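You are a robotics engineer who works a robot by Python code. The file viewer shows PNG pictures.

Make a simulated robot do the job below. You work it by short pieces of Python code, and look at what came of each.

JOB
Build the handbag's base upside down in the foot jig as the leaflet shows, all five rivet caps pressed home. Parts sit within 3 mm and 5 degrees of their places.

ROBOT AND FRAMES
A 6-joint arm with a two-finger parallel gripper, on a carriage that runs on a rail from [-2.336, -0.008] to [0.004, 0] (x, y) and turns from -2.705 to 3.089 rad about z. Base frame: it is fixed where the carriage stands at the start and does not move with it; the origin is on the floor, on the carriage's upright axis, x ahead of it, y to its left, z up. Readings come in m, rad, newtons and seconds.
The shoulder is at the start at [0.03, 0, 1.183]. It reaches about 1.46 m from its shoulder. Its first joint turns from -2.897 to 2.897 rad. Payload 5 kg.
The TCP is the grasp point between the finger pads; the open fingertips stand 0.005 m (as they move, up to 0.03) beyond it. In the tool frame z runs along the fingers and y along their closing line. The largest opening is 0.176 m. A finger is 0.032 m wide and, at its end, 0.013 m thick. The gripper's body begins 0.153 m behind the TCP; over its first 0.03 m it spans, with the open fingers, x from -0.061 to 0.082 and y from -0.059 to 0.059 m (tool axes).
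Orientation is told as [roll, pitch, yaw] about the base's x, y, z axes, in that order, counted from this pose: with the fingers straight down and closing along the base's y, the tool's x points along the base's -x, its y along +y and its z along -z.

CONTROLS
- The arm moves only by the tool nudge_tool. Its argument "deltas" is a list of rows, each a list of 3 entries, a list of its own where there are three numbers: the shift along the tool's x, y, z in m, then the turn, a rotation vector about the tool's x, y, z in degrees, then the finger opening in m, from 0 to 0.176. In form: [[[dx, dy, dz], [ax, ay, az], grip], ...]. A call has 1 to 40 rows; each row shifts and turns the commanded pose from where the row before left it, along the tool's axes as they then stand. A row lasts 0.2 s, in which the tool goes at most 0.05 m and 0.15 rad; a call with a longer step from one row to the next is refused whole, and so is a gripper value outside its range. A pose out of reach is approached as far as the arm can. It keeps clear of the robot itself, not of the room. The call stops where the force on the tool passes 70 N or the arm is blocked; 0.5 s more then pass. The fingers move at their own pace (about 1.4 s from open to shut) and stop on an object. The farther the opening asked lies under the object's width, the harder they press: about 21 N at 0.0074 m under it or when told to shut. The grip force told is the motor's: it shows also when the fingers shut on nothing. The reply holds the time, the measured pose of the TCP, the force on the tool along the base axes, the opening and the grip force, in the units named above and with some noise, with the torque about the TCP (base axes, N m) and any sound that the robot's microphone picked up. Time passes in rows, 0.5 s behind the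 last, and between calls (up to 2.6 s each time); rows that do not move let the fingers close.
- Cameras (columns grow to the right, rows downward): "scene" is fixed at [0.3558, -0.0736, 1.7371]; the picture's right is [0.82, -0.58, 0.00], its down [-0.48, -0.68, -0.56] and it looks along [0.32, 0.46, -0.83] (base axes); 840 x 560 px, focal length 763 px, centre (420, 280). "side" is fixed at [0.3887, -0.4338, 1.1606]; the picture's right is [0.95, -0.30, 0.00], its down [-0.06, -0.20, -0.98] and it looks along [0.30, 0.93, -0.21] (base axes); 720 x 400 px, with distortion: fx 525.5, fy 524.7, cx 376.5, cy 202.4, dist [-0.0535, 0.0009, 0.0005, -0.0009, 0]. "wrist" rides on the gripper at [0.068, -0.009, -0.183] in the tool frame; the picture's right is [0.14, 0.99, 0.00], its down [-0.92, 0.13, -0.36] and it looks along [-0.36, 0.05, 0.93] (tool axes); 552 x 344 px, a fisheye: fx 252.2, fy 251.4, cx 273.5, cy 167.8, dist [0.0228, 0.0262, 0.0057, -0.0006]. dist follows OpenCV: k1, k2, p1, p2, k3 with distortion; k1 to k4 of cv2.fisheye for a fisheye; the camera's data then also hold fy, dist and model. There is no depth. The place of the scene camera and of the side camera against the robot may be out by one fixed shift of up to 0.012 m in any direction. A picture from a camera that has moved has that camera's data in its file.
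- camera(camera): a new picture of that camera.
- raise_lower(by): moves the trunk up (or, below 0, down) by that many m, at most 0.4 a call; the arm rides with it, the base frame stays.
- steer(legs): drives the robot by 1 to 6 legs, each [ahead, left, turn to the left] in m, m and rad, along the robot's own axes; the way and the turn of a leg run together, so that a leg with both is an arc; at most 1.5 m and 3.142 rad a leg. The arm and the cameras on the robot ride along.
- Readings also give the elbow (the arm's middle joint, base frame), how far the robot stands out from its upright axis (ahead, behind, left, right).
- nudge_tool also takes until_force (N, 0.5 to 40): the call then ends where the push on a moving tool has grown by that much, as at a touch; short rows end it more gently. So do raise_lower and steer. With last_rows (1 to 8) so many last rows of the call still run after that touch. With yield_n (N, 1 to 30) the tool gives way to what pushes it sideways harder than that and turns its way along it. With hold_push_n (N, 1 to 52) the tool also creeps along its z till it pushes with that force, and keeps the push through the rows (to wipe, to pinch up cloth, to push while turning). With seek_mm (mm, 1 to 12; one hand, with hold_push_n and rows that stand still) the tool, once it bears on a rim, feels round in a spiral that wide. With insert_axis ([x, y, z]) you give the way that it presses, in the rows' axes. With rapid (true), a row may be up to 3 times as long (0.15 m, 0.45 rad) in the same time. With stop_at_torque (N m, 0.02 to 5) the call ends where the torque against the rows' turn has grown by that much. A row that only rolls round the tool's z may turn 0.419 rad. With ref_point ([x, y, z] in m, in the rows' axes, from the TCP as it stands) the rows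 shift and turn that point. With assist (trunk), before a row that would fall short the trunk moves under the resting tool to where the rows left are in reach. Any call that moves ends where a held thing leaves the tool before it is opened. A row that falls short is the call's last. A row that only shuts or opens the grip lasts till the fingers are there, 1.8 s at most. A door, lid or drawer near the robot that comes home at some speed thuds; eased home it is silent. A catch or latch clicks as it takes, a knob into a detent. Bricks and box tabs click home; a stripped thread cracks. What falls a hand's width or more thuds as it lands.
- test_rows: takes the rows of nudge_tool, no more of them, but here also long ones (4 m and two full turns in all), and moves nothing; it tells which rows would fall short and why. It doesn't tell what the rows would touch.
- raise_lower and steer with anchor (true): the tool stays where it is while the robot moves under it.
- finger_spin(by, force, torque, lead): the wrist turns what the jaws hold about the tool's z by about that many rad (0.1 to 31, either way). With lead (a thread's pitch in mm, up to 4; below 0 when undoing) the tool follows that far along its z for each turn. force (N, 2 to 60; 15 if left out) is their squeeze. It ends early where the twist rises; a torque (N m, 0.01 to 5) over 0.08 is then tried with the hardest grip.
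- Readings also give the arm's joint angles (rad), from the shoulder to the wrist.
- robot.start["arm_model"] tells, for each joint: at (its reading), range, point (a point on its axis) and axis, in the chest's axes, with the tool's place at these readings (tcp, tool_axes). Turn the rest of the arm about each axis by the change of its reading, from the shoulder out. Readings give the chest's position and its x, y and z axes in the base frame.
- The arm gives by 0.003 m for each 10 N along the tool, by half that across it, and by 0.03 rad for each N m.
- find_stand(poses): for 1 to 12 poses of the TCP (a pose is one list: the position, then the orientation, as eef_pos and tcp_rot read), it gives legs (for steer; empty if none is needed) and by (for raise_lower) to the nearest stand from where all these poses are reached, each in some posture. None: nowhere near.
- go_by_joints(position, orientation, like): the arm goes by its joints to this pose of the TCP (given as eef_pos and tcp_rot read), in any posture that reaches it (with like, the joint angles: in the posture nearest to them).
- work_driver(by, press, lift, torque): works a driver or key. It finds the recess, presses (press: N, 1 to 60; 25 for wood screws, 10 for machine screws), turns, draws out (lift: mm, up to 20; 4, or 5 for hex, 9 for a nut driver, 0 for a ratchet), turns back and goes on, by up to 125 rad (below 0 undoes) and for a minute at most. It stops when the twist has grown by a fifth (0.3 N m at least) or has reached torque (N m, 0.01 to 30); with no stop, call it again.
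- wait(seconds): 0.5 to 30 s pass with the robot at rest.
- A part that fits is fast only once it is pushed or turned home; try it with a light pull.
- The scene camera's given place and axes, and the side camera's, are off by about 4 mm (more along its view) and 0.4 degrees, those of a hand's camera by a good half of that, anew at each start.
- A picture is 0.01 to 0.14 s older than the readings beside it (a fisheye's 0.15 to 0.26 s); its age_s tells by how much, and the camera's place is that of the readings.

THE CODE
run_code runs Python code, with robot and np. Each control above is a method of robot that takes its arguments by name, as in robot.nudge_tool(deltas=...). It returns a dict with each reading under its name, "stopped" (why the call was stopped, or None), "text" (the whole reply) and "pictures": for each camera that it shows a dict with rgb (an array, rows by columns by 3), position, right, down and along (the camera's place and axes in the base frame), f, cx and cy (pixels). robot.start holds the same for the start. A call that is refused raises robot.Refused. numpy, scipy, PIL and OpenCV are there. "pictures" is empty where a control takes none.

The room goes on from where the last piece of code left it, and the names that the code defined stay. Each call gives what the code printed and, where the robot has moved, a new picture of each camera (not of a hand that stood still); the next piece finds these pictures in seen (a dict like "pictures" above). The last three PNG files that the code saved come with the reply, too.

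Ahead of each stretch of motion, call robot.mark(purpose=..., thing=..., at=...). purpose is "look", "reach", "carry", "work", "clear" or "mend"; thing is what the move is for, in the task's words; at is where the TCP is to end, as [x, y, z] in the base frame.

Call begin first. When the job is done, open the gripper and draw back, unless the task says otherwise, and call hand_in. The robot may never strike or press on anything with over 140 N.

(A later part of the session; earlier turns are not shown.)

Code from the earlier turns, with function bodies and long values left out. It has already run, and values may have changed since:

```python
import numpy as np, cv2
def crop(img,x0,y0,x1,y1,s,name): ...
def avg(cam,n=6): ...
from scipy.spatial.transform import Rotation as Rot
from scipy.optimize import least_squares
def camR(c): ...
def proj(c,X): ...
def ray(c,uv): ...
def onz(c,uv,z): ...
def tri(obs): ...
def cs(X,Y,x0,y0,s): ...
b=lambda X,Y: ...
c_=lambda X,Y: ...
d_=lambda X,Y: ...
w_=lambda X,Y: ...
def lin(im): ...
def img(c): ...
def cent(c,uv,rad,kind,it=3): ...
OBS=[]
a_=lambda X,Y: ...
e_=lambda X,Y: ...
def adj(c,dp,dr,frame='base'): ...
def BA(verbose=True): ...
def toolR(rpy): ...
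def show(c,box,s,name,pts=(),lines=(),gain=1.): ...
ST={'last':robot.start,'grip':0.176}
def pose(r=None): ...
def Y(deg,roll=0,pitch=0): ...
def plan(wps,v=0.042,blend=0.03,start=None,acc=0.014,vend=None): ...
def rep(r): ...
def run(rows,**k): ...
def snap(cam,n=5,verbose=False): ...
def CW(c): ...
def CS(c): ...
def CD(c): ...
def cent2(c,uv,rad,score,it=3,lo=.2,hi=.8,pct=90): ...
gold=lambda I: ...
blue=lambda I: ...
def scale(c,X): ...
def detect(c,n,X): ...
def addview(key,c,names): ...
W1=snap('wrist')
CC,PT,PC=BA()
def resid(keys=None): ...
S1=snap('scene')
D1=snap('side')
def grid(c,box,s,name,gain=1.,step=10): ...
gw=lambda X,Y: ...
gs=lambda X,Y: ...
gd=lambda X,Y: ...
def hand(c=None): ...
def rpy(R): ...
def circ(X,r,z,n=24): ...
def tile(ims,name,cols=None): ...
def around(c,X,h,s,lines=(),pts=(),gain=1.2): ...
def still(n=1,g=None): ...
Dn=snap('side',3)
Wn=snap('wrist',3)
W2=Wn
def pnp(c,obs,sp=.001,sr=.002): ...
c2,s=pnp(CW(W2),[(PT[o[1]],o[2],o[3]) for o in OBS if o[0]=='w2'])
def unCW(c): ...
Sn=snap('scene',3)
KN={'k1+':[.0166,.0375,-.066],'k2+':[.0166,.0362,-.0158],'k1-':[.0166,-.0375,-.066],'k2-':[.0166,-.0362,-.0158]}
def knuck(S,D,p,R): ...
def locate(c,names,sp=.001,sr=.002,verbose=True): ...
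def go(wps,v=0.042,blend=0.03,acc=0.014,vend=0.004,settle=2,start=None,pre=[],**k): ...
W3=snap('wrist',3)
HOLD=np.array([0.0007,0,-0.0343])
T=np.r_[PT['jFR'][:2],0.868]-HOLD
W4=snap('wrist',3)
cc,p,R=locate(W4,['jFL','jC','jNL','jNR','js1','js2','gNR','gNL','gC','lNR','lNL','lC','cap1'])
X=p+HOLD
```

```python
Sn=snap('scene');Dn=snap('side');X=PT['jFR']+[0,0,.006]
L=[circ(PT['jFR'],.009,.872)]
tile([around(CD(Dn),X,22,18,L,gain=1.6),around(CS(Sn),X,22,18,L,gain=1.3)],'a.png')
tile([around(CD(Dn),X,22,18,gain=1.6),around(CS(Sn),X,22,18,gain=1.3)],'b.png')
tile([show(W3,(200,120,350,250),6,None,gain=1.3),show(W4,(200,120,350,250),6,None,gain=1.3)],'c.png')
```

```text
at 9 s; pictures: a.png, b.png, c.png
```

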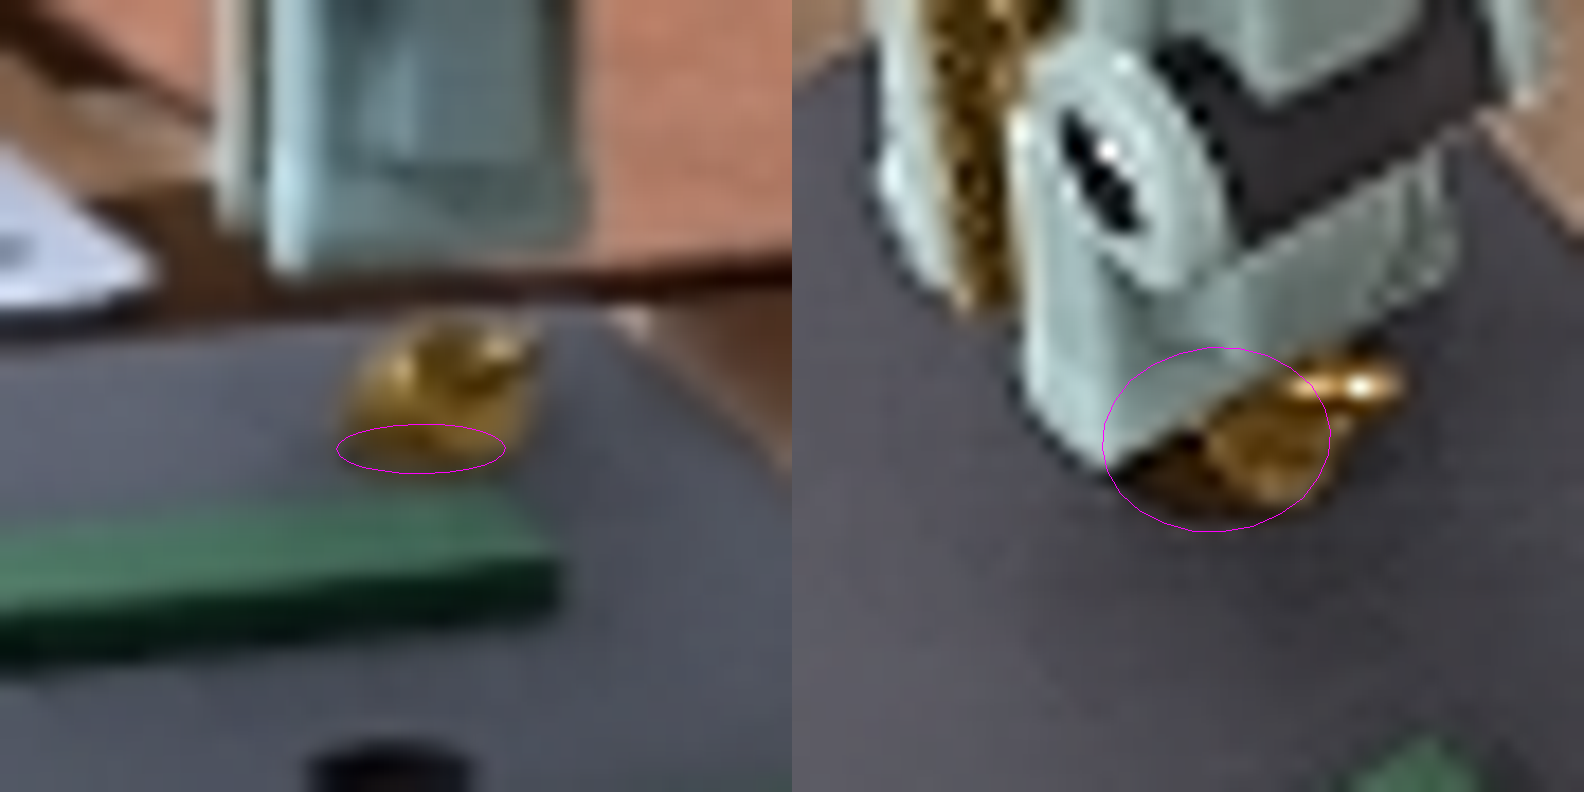

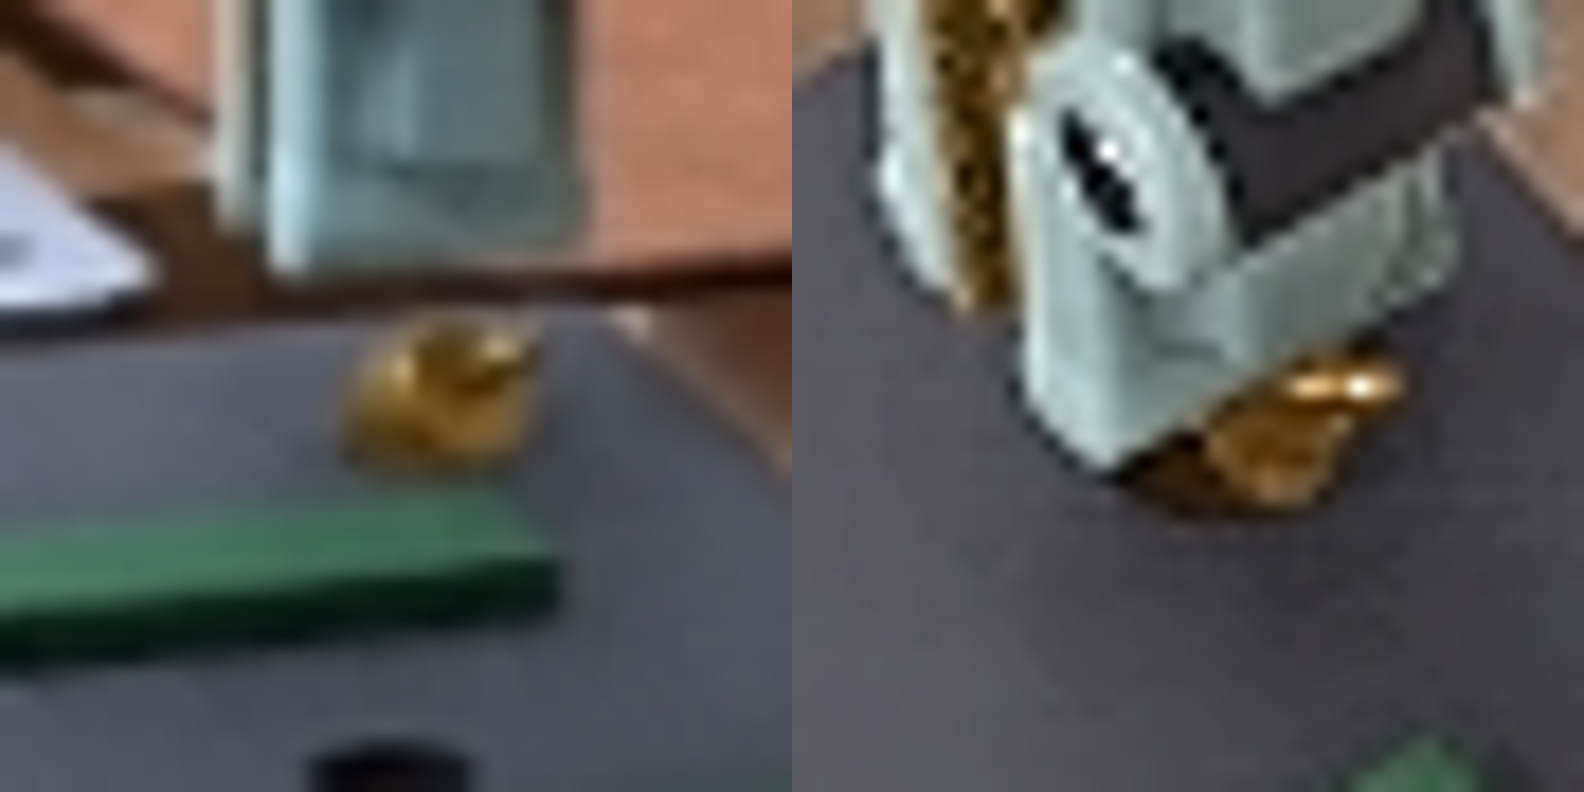

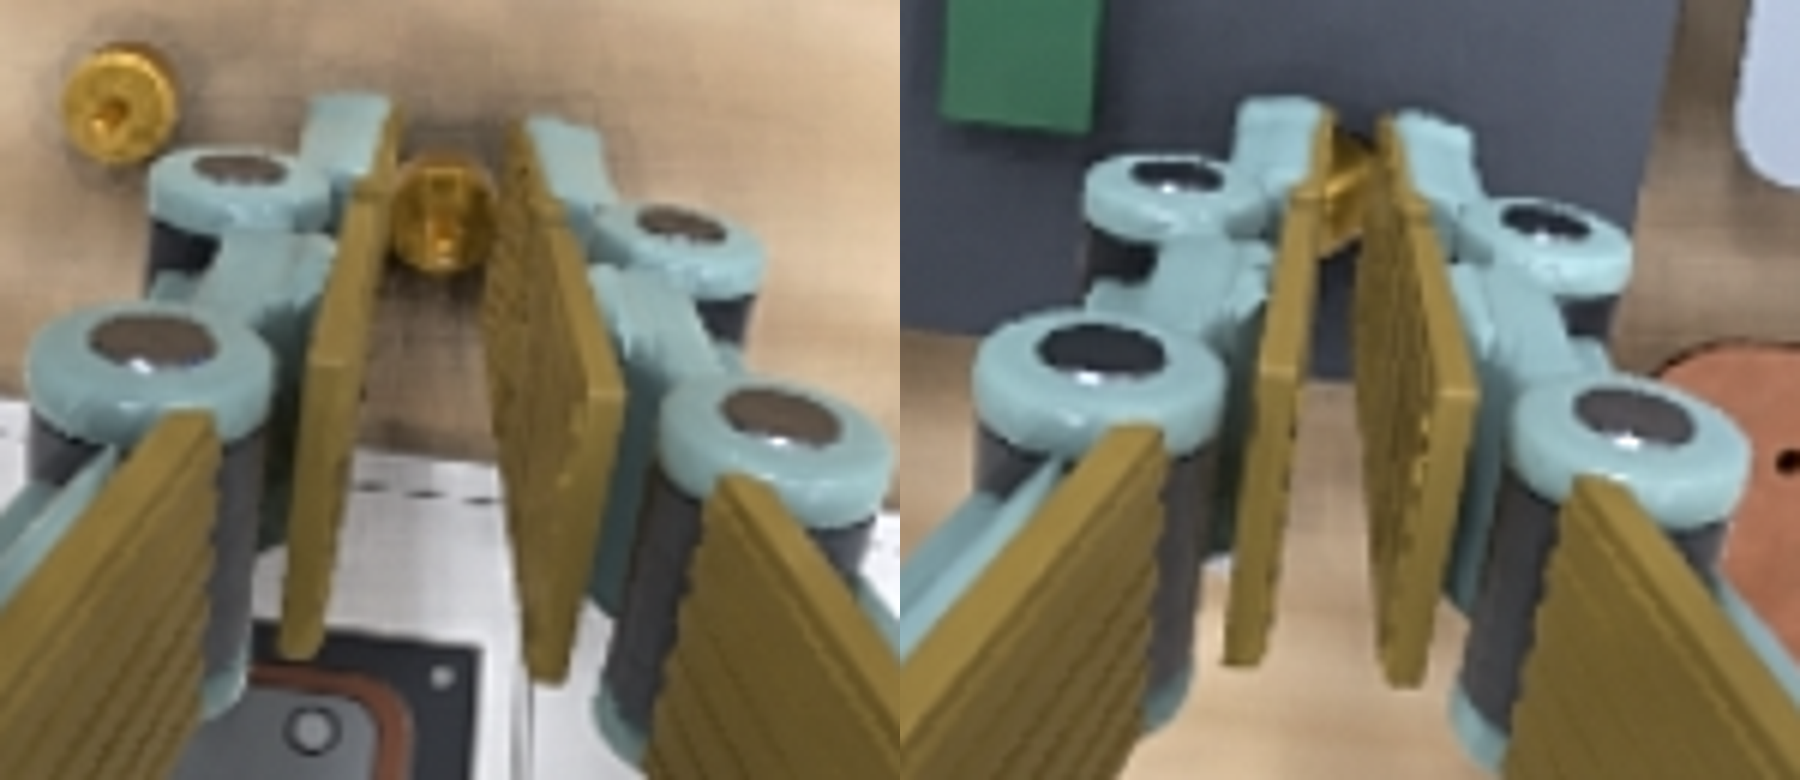

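```python
r=robot.wait(seconds=0.5);rep(r);ST['last']=r
Sn=snap('scene',8);Dn=snap('side',8);W4=snap('wrist',5)
cc,p,R=locate(W4,['jFL','jC','jNL','jNR','js1','js2','gNR','gNL','gC','lNR','lNL','lC'])
print(knuck.__name__)
X=PT['jFR']+[0,0,.012]
def fbox(p,R,gap,z):
    return [[p+R@np.array([sx*.016,sy*yy,z]) for sx,yy in((-1,gap/2),(1,gap/2),(1,gap/2+.013),(-1,gap/2+.013),(-1,gap/2))] for sy in(-1,1)]
L=fbox(p,R,.0058,.0285)
tile([around(CD(Dn),X,22,18,L,gain=1.6),around(CS(Sn),X,22,18,L,gain=1.3)],'a.png')
print(proj(CD(Dn),X),proj(CS(Sn),X))
grid(Dn,(355,225,390,255),30,'b.png',gain=1.6,step=5);grid(Sn,(355,230,395,260),30,'c.png',gain=1.4,step=5)
```

```text
t 9.2 pos [0.6757, 0.4883, 0.9212] rot [-0.4   0.    0.11] F [-0.2, -0.3, 0.3] T [0.0, 0.03, 0.0] gap 0.0058 gf 0.1 stop None
    ['mean force: [0.2, 0.03, -0.05]']
locate [0.6774 0.4881 0.9212] [-0.3  -0.01 -0.07] vs given [ 0.9 -0.2 -0.4] jFL(0.0,0.1) jC(0.3,-0.1) jNL(-0.1,0.1) jNR(0.2,-0.1) js1(-0.2,-0.2) js2(-0.5,0.0) gNR(-0.1,0.1) gNL(0.0,-0.1) gC(0.2,0.0) lNL(-0.3,0.0) lC(0.1,-0.1)
knuck
[[368.88166106 241.30272506]] [[371.69757524 242.6185885 ]]
at 9 s; pictures: scene, wrist, side, a.png, b.png, c.png
```

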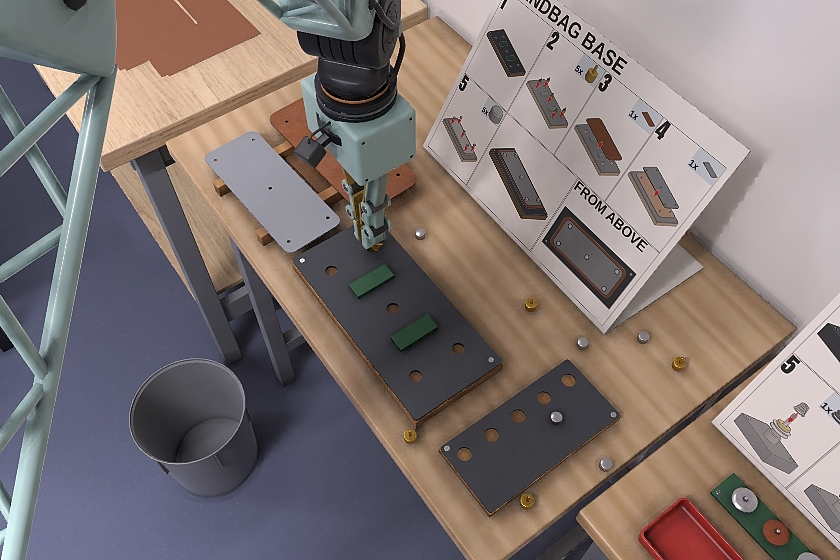

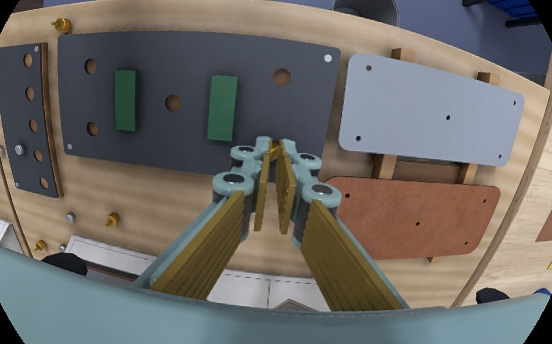

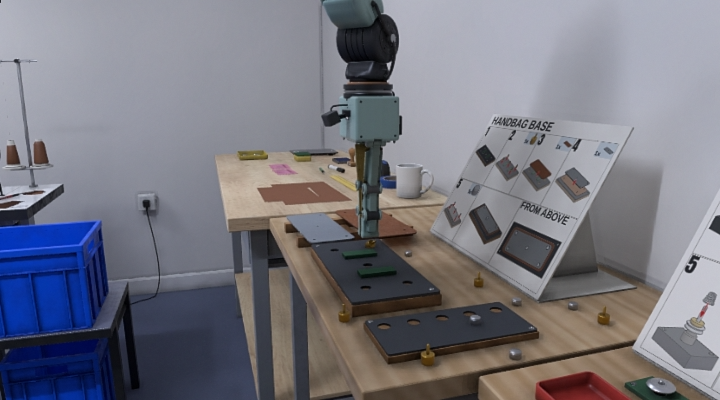

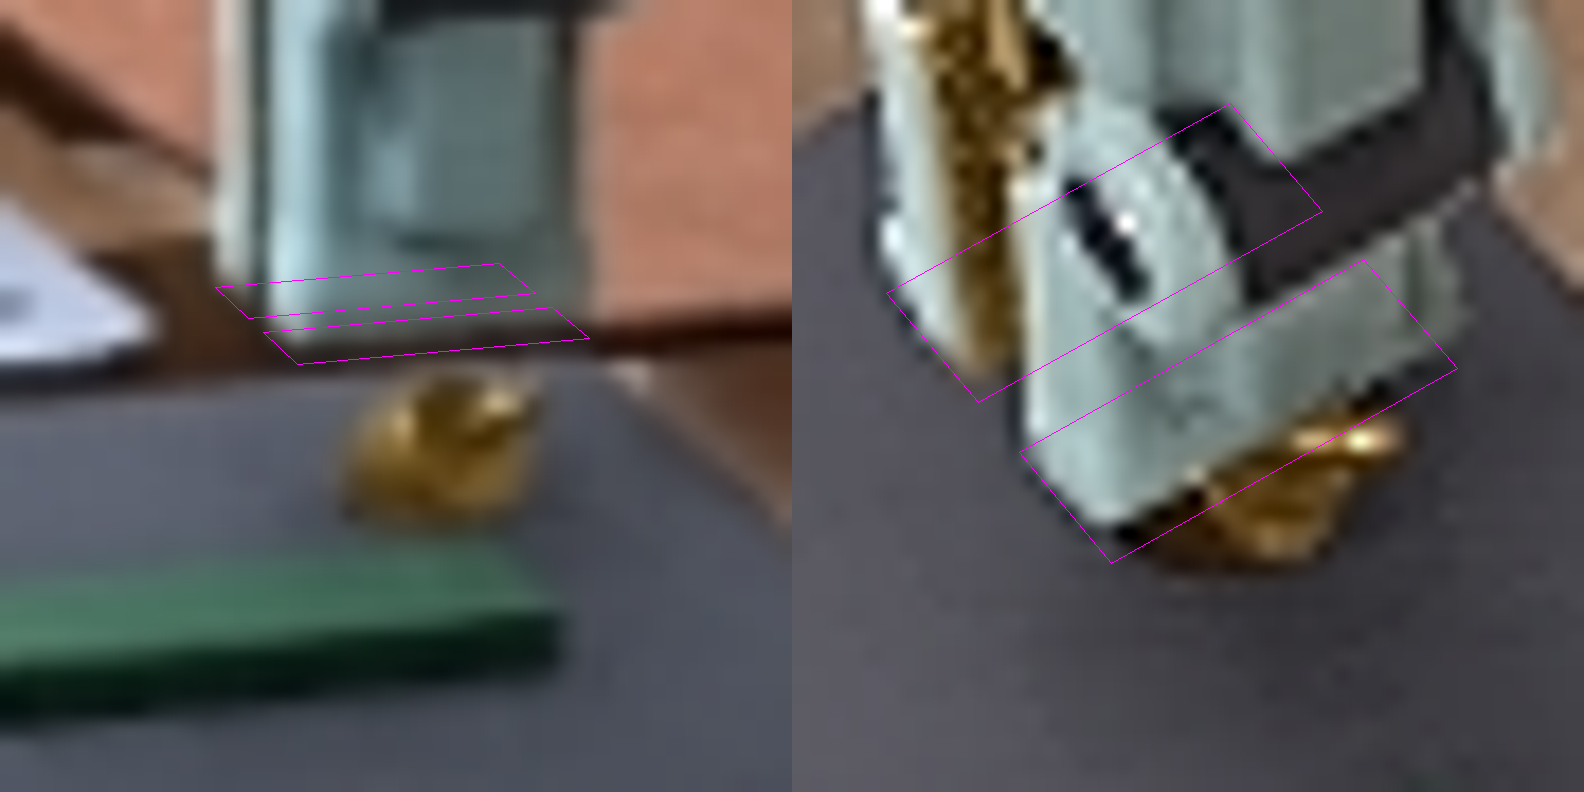

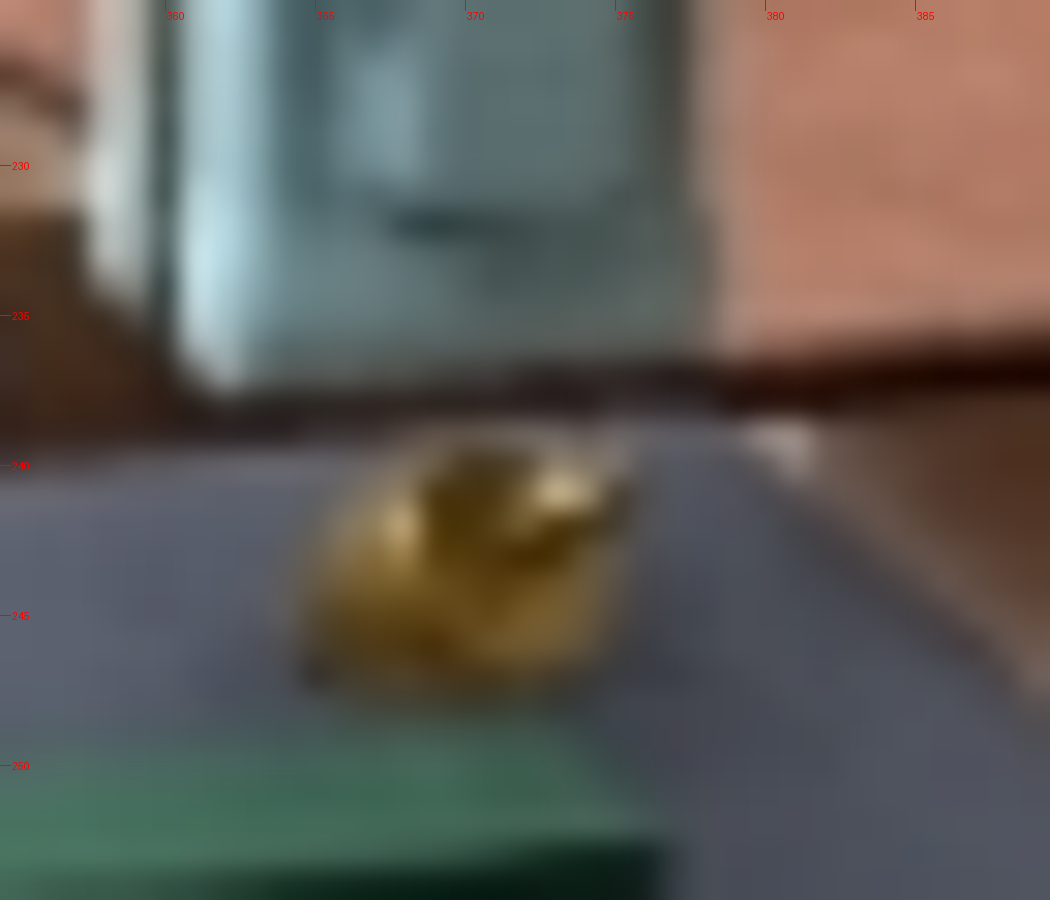

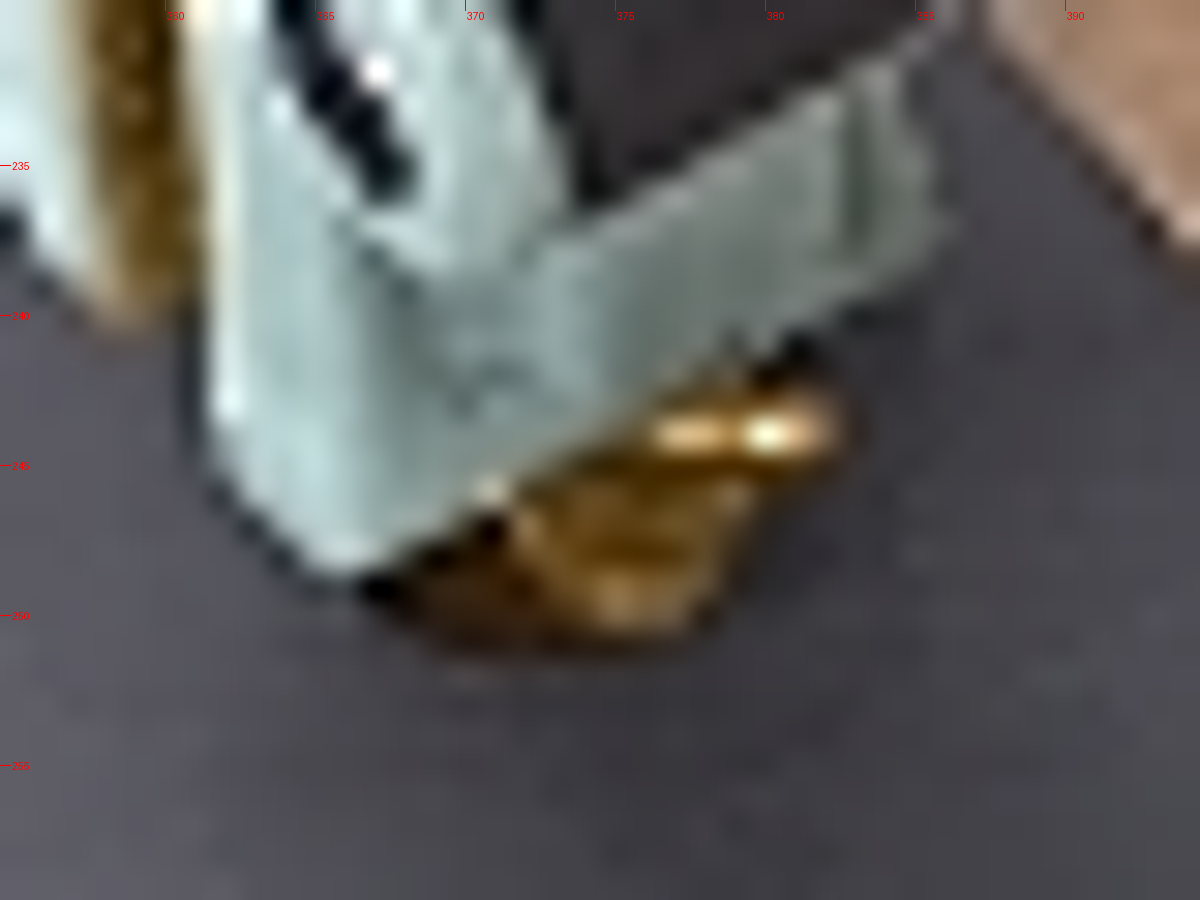

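```python
cs_,cd_=CS(Sn),CD(Dn)
tip=tri([(cs_,(381.6,243.8)),(cd_,(374.3,240.9))]);top=tri([(cs_,(375.2,245.0)),(cd_,(371.2,242.8))])
print(tip,top,tip-top,np.linalg.norm(tip-top),PT['jFR'])
def footlines(B,a):
    a=a/np.linalg.norm(a);e1=np.cross(a,[0,0,1.001]+np.array([1e-3,0,0]));e1/=np.linalg.norm(e1);e2=np.cross(a,e1);t=np.linspace(0,2*np.pi,25)[:,None]
    c=lambda s,r:B+a*s+r*(np.cos(t)*e1+np.sin(t)*e2)
    return [c(0,.008),c(.011,.008),c(.011,.0018),c(.023,.0018),[B,B+a*.024]]
d=tip-PT['jFR'];az=np.arctan2(d[1],d[0]);print(np.degrees(az))
ims=[]
for th in (45,55,62):
    t=np.radians(th);a=np.array([np.sin(t)*np.cos(az),np.sin(t)*np.sin(az),np.cos(t)]);B=tip-a*.0235;print(th,B,B[2]-.008*np.sin(t))
    for c in(cd_,cs_,cc): ims.append(around(c,PT['jFR']+[0,0,.008],15,15,footlines(B,a),gain=1.5))
tile(ims,'a.png',3)
```

```text
[0.68696857 0.47412955 0.88591298] [0.68174084 0.48099206 0.8804182 ] [ 0.00522773 -0.00686251  0.00549478] 0.01022818972651469 [0.67903305 0.48617283 0.8702545 ]
-56.61842045302381
45 [0.67782569 0.48800516 0.86929597] 0.8636391149341742
55 [0.67637694 0.49020384 0.87243393] 0.865880715932989
62 [0.67555207 0.4914557  0.8748804 ] 0.8678168160732107
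at 9 s; pictures: a.png
```

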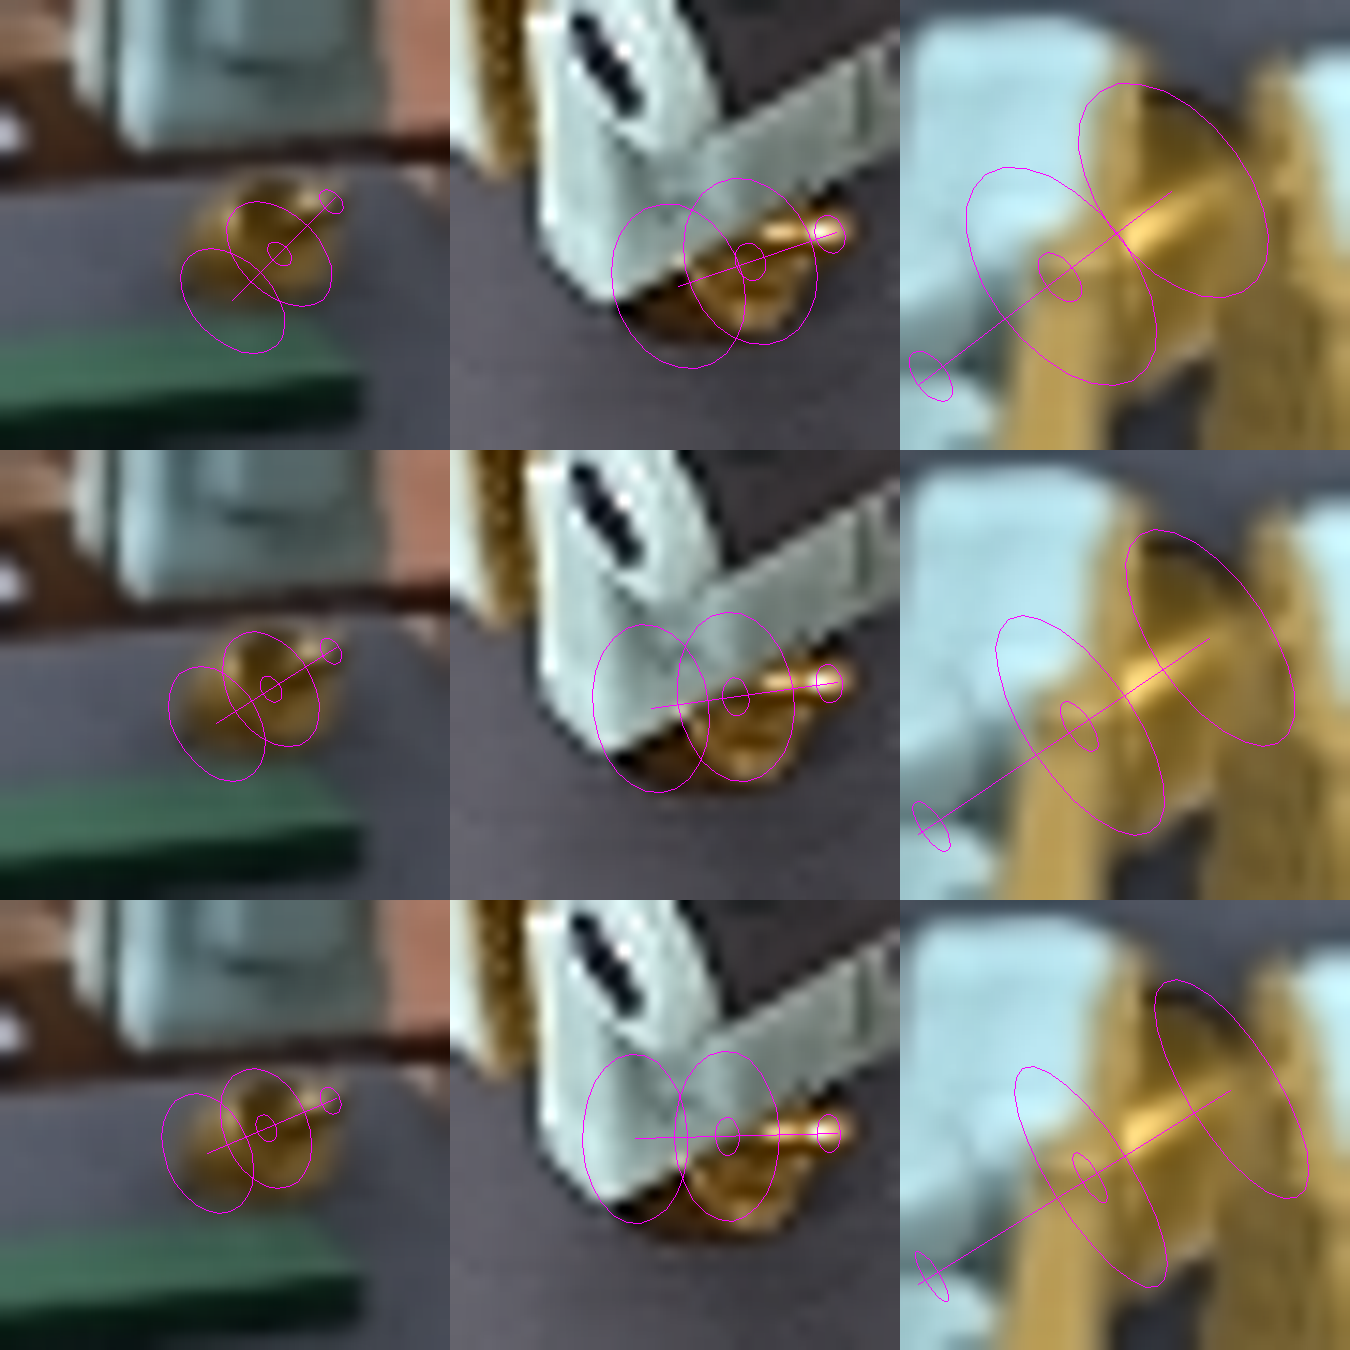

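```python
AZ=np.radians(-58);u=np.array([np.cos(AZ),np.sin(AZ),0]);J=np.r_[PT['jFR'][:2],0]
robot.mark(purpose='mend',thing='first foot',at=(J-u*.006+[0,0,.921]).round(4).tolist())
r=go([(J-u*.006+[0,0,.922],Y(32),0.056)],start=(p,R),acc=0.02,vend=0.012,settle=3)
W5=snap('wrist',5);Sn=snap('scene',5);Dn=snap('side',5)
cc,p,R=locate(W5,['jFL','jC','jNL','jNR','js1','js2','gNR','gNL','gC','lNR','lNL','lC'])
cs_,cd_=CS(Sn),CD(Dn)
t=np.radians(55);a=np.array([np.sin(t)*u[0],np.sin(t)*u[1],np.cos(t)]);B=np.array([.6774,.4886,.8738])
tile([around(c,PT['jFR']+[0,0,.008],h,300/h,footlines(B,a) if k else [],gain=1.5) for k in(0,1) for c,h in((cd_,15),(cs_,15),(cc,25))],'a.png',3)
```

```text
t 11.0 pos [0.6732, 0.4922, 0.9227] rot [-0.29  0.11 32.03] F [-1.3, -0.4, -0.5] T [-0.02, 0.04, -0.01] gap 0.0558 gf 0.1 stop None
    ['mean force: [-0.2, -0.24, 0.49]', "joints allow a turn about the tool's z of: [2.793, -2.967]"]
   hand [0.6754 0.4914 0.9217] [-3.200e-01 -3.000e-02  3.198e+01] err mm [-0.4  0.1 -0.3]
locate [0.6755 0.4915 0.922 ] [-3.400e-01  2.000e-02  3.196e+01] vs given [0.1 0.2 0.3] jFL(-0.0,0.1) jC(0.1,0.1) jNR(0.2,0.2) js1(-0.0,-0.5) js2(-0.4,-0.3) gNL(0.1,-0.2) gC(0.1,0.0) lNR(-0.1,0.2) lNL(-0.3,-0.1)
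at 11 s; pictures: scene, wrist, side, a.png
```

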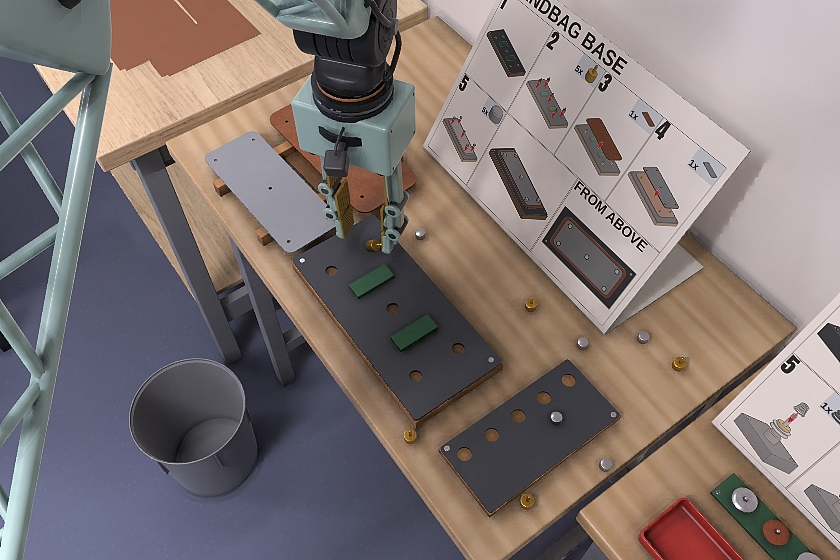

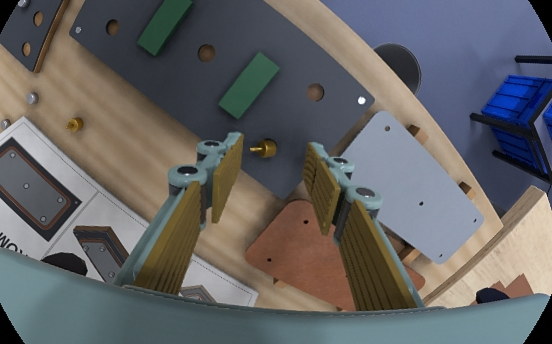

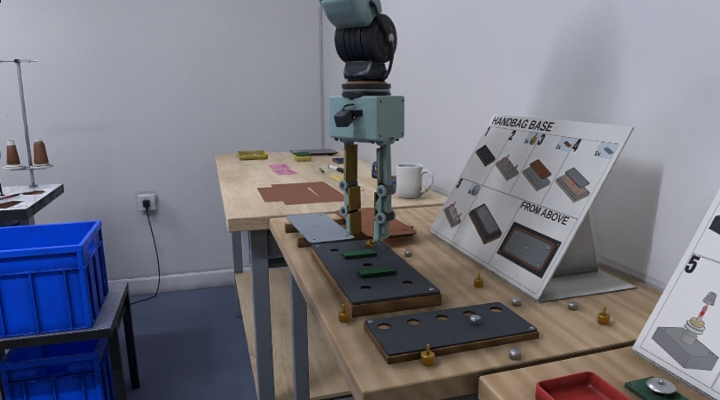

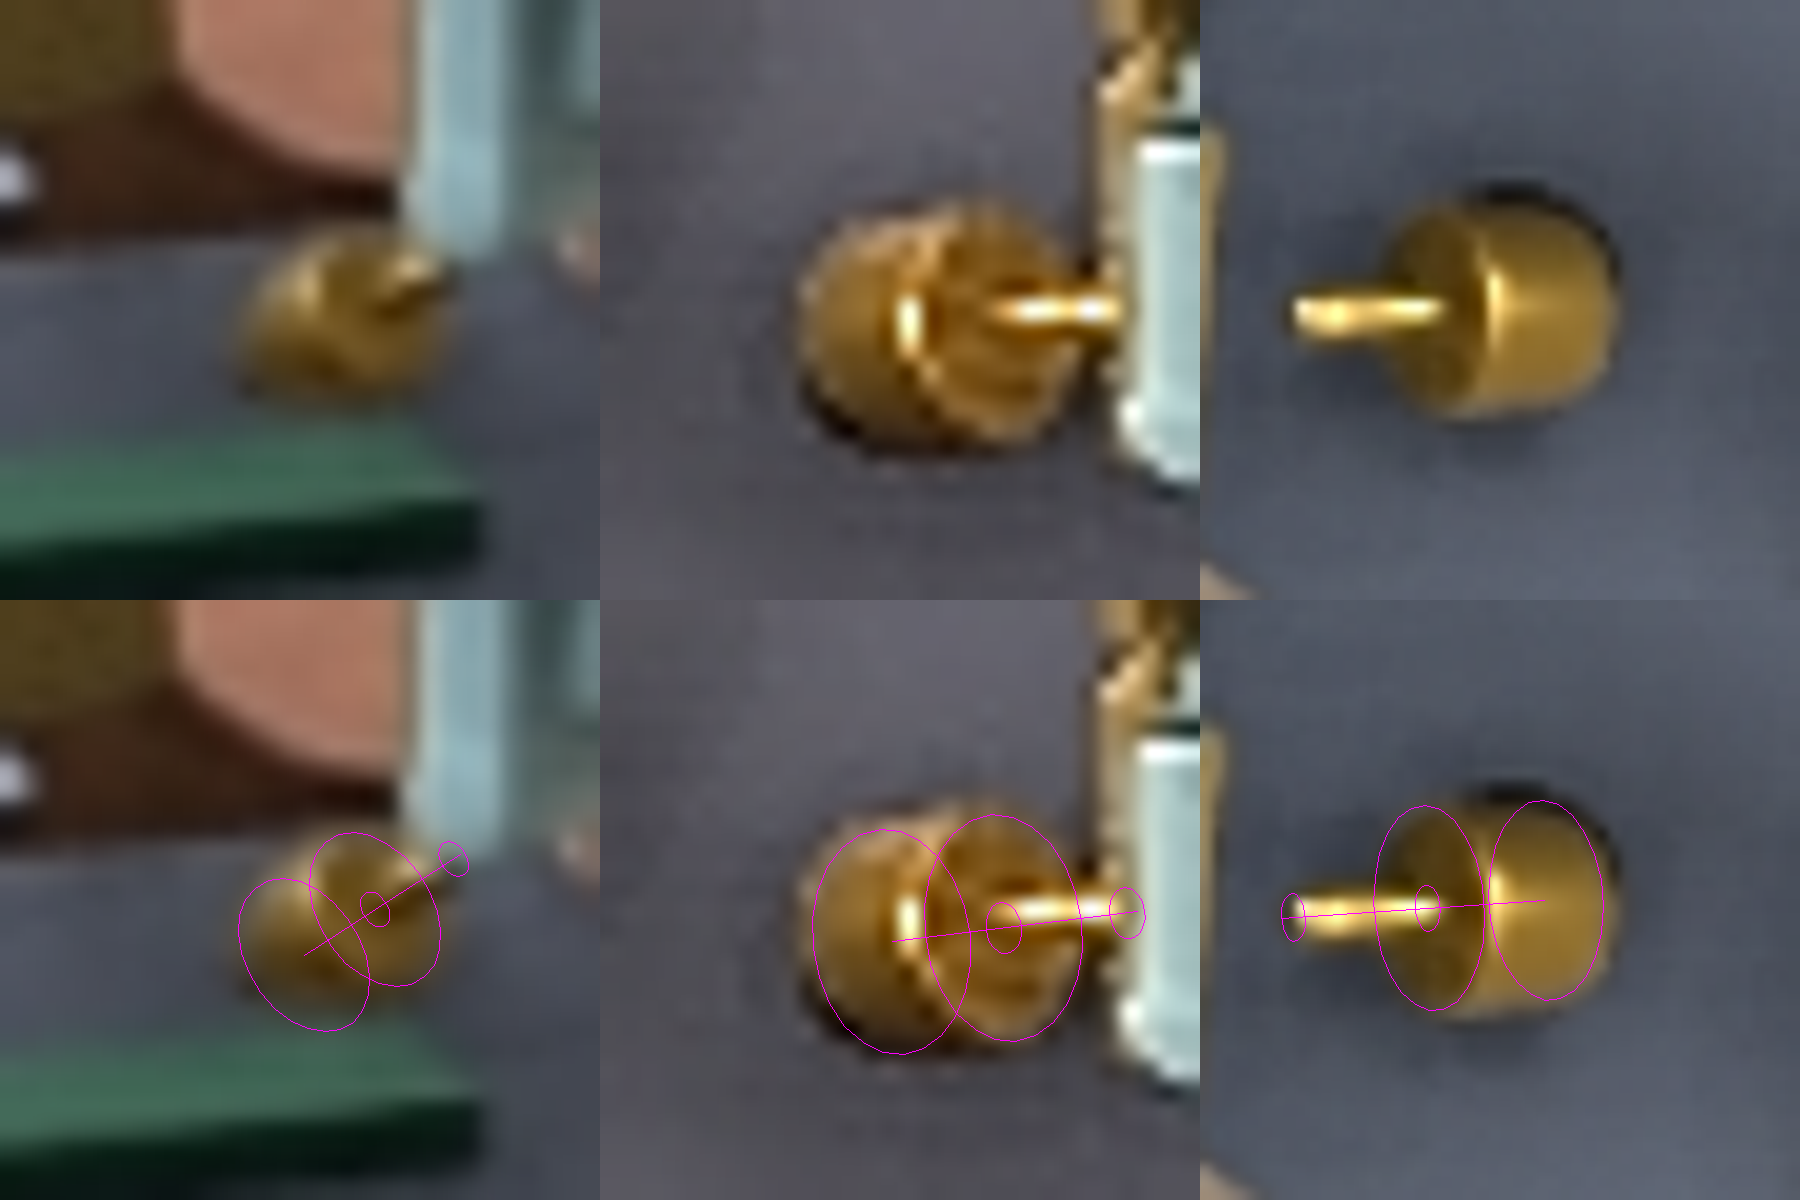

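```python
robot.mark(purpose='mend',thing='first foot',at=(J-u*.0225+[0,0,.913]).round(4).tolist())
r=go([(J-u*.007+[0,0,.908],Y(32)),(J-u*.0125+[0,0,.908],None),(J-u*.0175+[0,0,.9115],None),(J-u*.0225+[0,0,.9135],None)],start=(p,R),v=0.004,acc=0.004,vend=0.002,blend=0.003,settle=3)
LJ=['jFL','jC','jNL','jNR','js1','js2','gNR','gNL','gC','lNR','lNL','lC']
def look(names=LJ,n=4):
    global W,Sn,Dn,cc,p,R,cs_,cd_
    W=snap('wrist',n);Sn=snap('scene',n);Dn=snap('side',n);cc,p,R=locate(W,names);cs_,cd_=CS(Sn),CD(Dn)
look()
B=np.r_[J[:2],.868];a=np.array([0,0,1.])
tile([around(c,PT['jFR']+[0,0,.008],h,300/h,footlines(B,a) if k else [],gain=1.5) for k in(0,1) for c,h in((cd_,15),(cs_,15),(cc,25))],'a.png',3)
```

```text
t 13.3 pos [0.6654, 0.505, 0.9137] rot [ 0.29 -0.17 32.09] F [0.3, 0.1, 0.0] T [0.01, 0.02, 0.0] gap 0.0558 gf 0.1 stop None
    ['mean force: [-0.11, 0.01, 0.1]', "joints allow a turn about the tool's z of: [2.793, -2.967]"]
   hand [0.6657 0.5057 0.9113] [ 0.25 -0.2  31.93] err mm [-1.4  0.4 -2.2]
locate [0.6668 0.5041 0.9119] [ 0.18 -0.13 31.9 ] vs given [ 1.1 -1.6  0.6] jFL(-0.1,0.1) jC(0.2,0.1) jNR(0.2,0.1) js1(0.0,-0.4) js2(-0.5,-0.3) gNL(0.1,-0.1) gC(0.1,-0.1) lNR(-0.1,0.2) lNL(-0.2,-0.1) lC(0.0,0.0)
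at 13 s; pictures: scene, wrist, side, a.png
```

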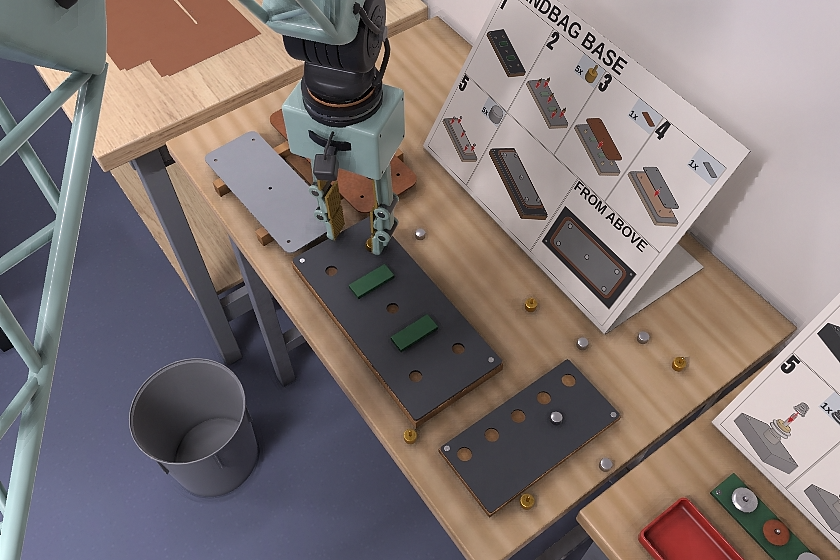

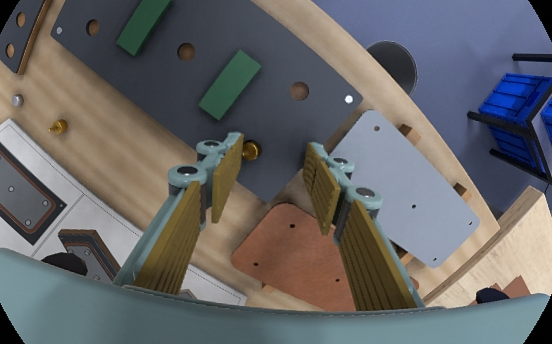

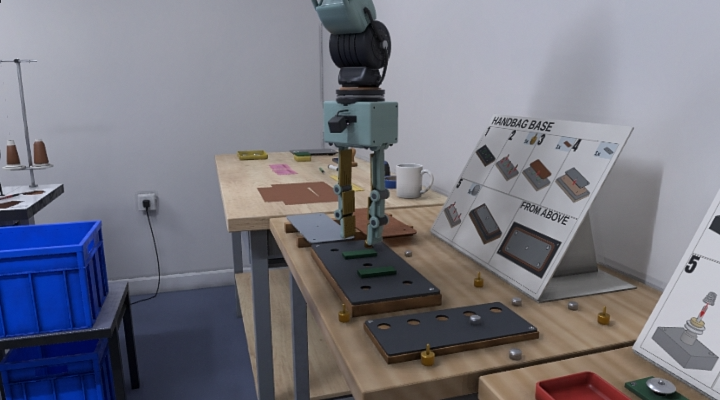

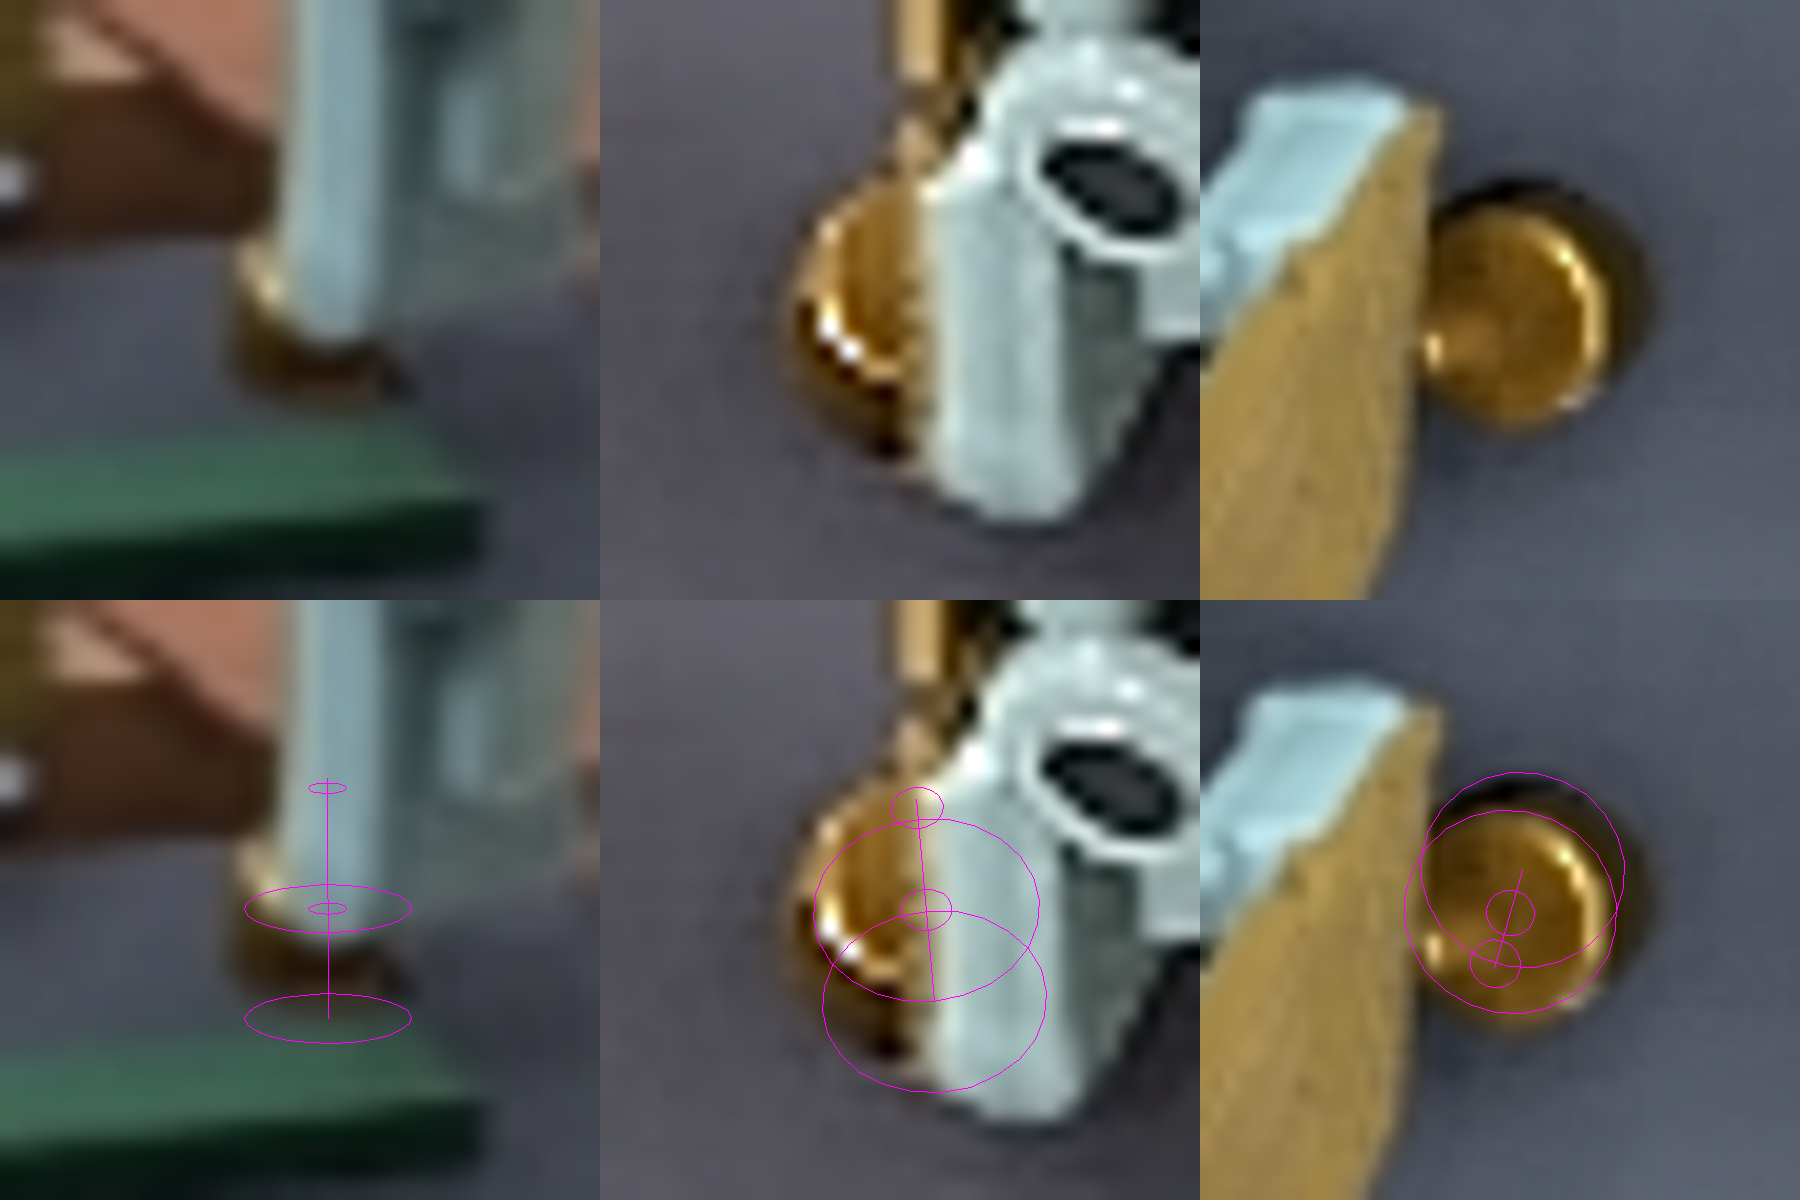

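```python
g=0.036
robot.mark(purpose='mend',thing='first foot',at=(J+u*(.018-.0075)+[0,0,.9025]).round(4).tolist())
w1=plan([(J+u*.002+[0,0,.910],Y(32),0.056)],v=0.012,acc=0.008,start=(p,R),vend=0.006)
w2=plan([(J+u*.003+[0,0,.9025],Y(32),g)],v=0.004,acc=0.004,start=(J+u*.002+[0,0,.910],Y(32)),vend=0.003)
ST['grip']=g
r=go([(J+u*(.018-.0075)+[0,0,.9025],Y(32),g)],start=(J+u*.003+[0,0,.9025],Y(32)),pre=w1+w2,v=0.002,acc=0.002,vend=0.002,settle=3)
look()
print('pad B at u=',(p-J)@u-.018)
tile([around(c,PT['jFR']+[0,0,.008],h,300/h,footlines(B,a) if k else [],gain=1.5) for k in(0,1) for c,h in((cd_,15),(cs_,15),(cc,25))],'a.png',3)
```

```text
t 16.0 pos [0.6827, 0.4774, 0.9039] rot [ 0.23  0.4  31.97] F [-0.6, 0.5, -0.3] T [0.01, -0.01, -0.04] gap 0.0368 gf 0.2 stop None
    ['mean force: [-0.07, 0.15, -0.12]', "joints allow a turn about the tool's z of: [2.967, -2.967]"]
   hand [0.6846 0.4755 0.904 ] [ 0.23  0.32 31.91] err mm [ 0.  -1.8  1.5]
locate [0.685  0.4765 0.9041] [ 0.25  0.33 31.86] vs given [0.3 1.  0.1] jFL(-0.2,0.3) jC(0.0,0.1) jNR(0.2,-0.0) js1(0.1,-0.6) js2(-0.4,-0.3) gNR(-0.1,-0.0) gNL(-0.0,-0.1) gC(0.2,0.3) lNR(-0.3,0.1) lC(1.0,-0.4)
pad B at u= -0.006648232757962872
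at 16 s; pictures: scene, wrist, side, a.png
```

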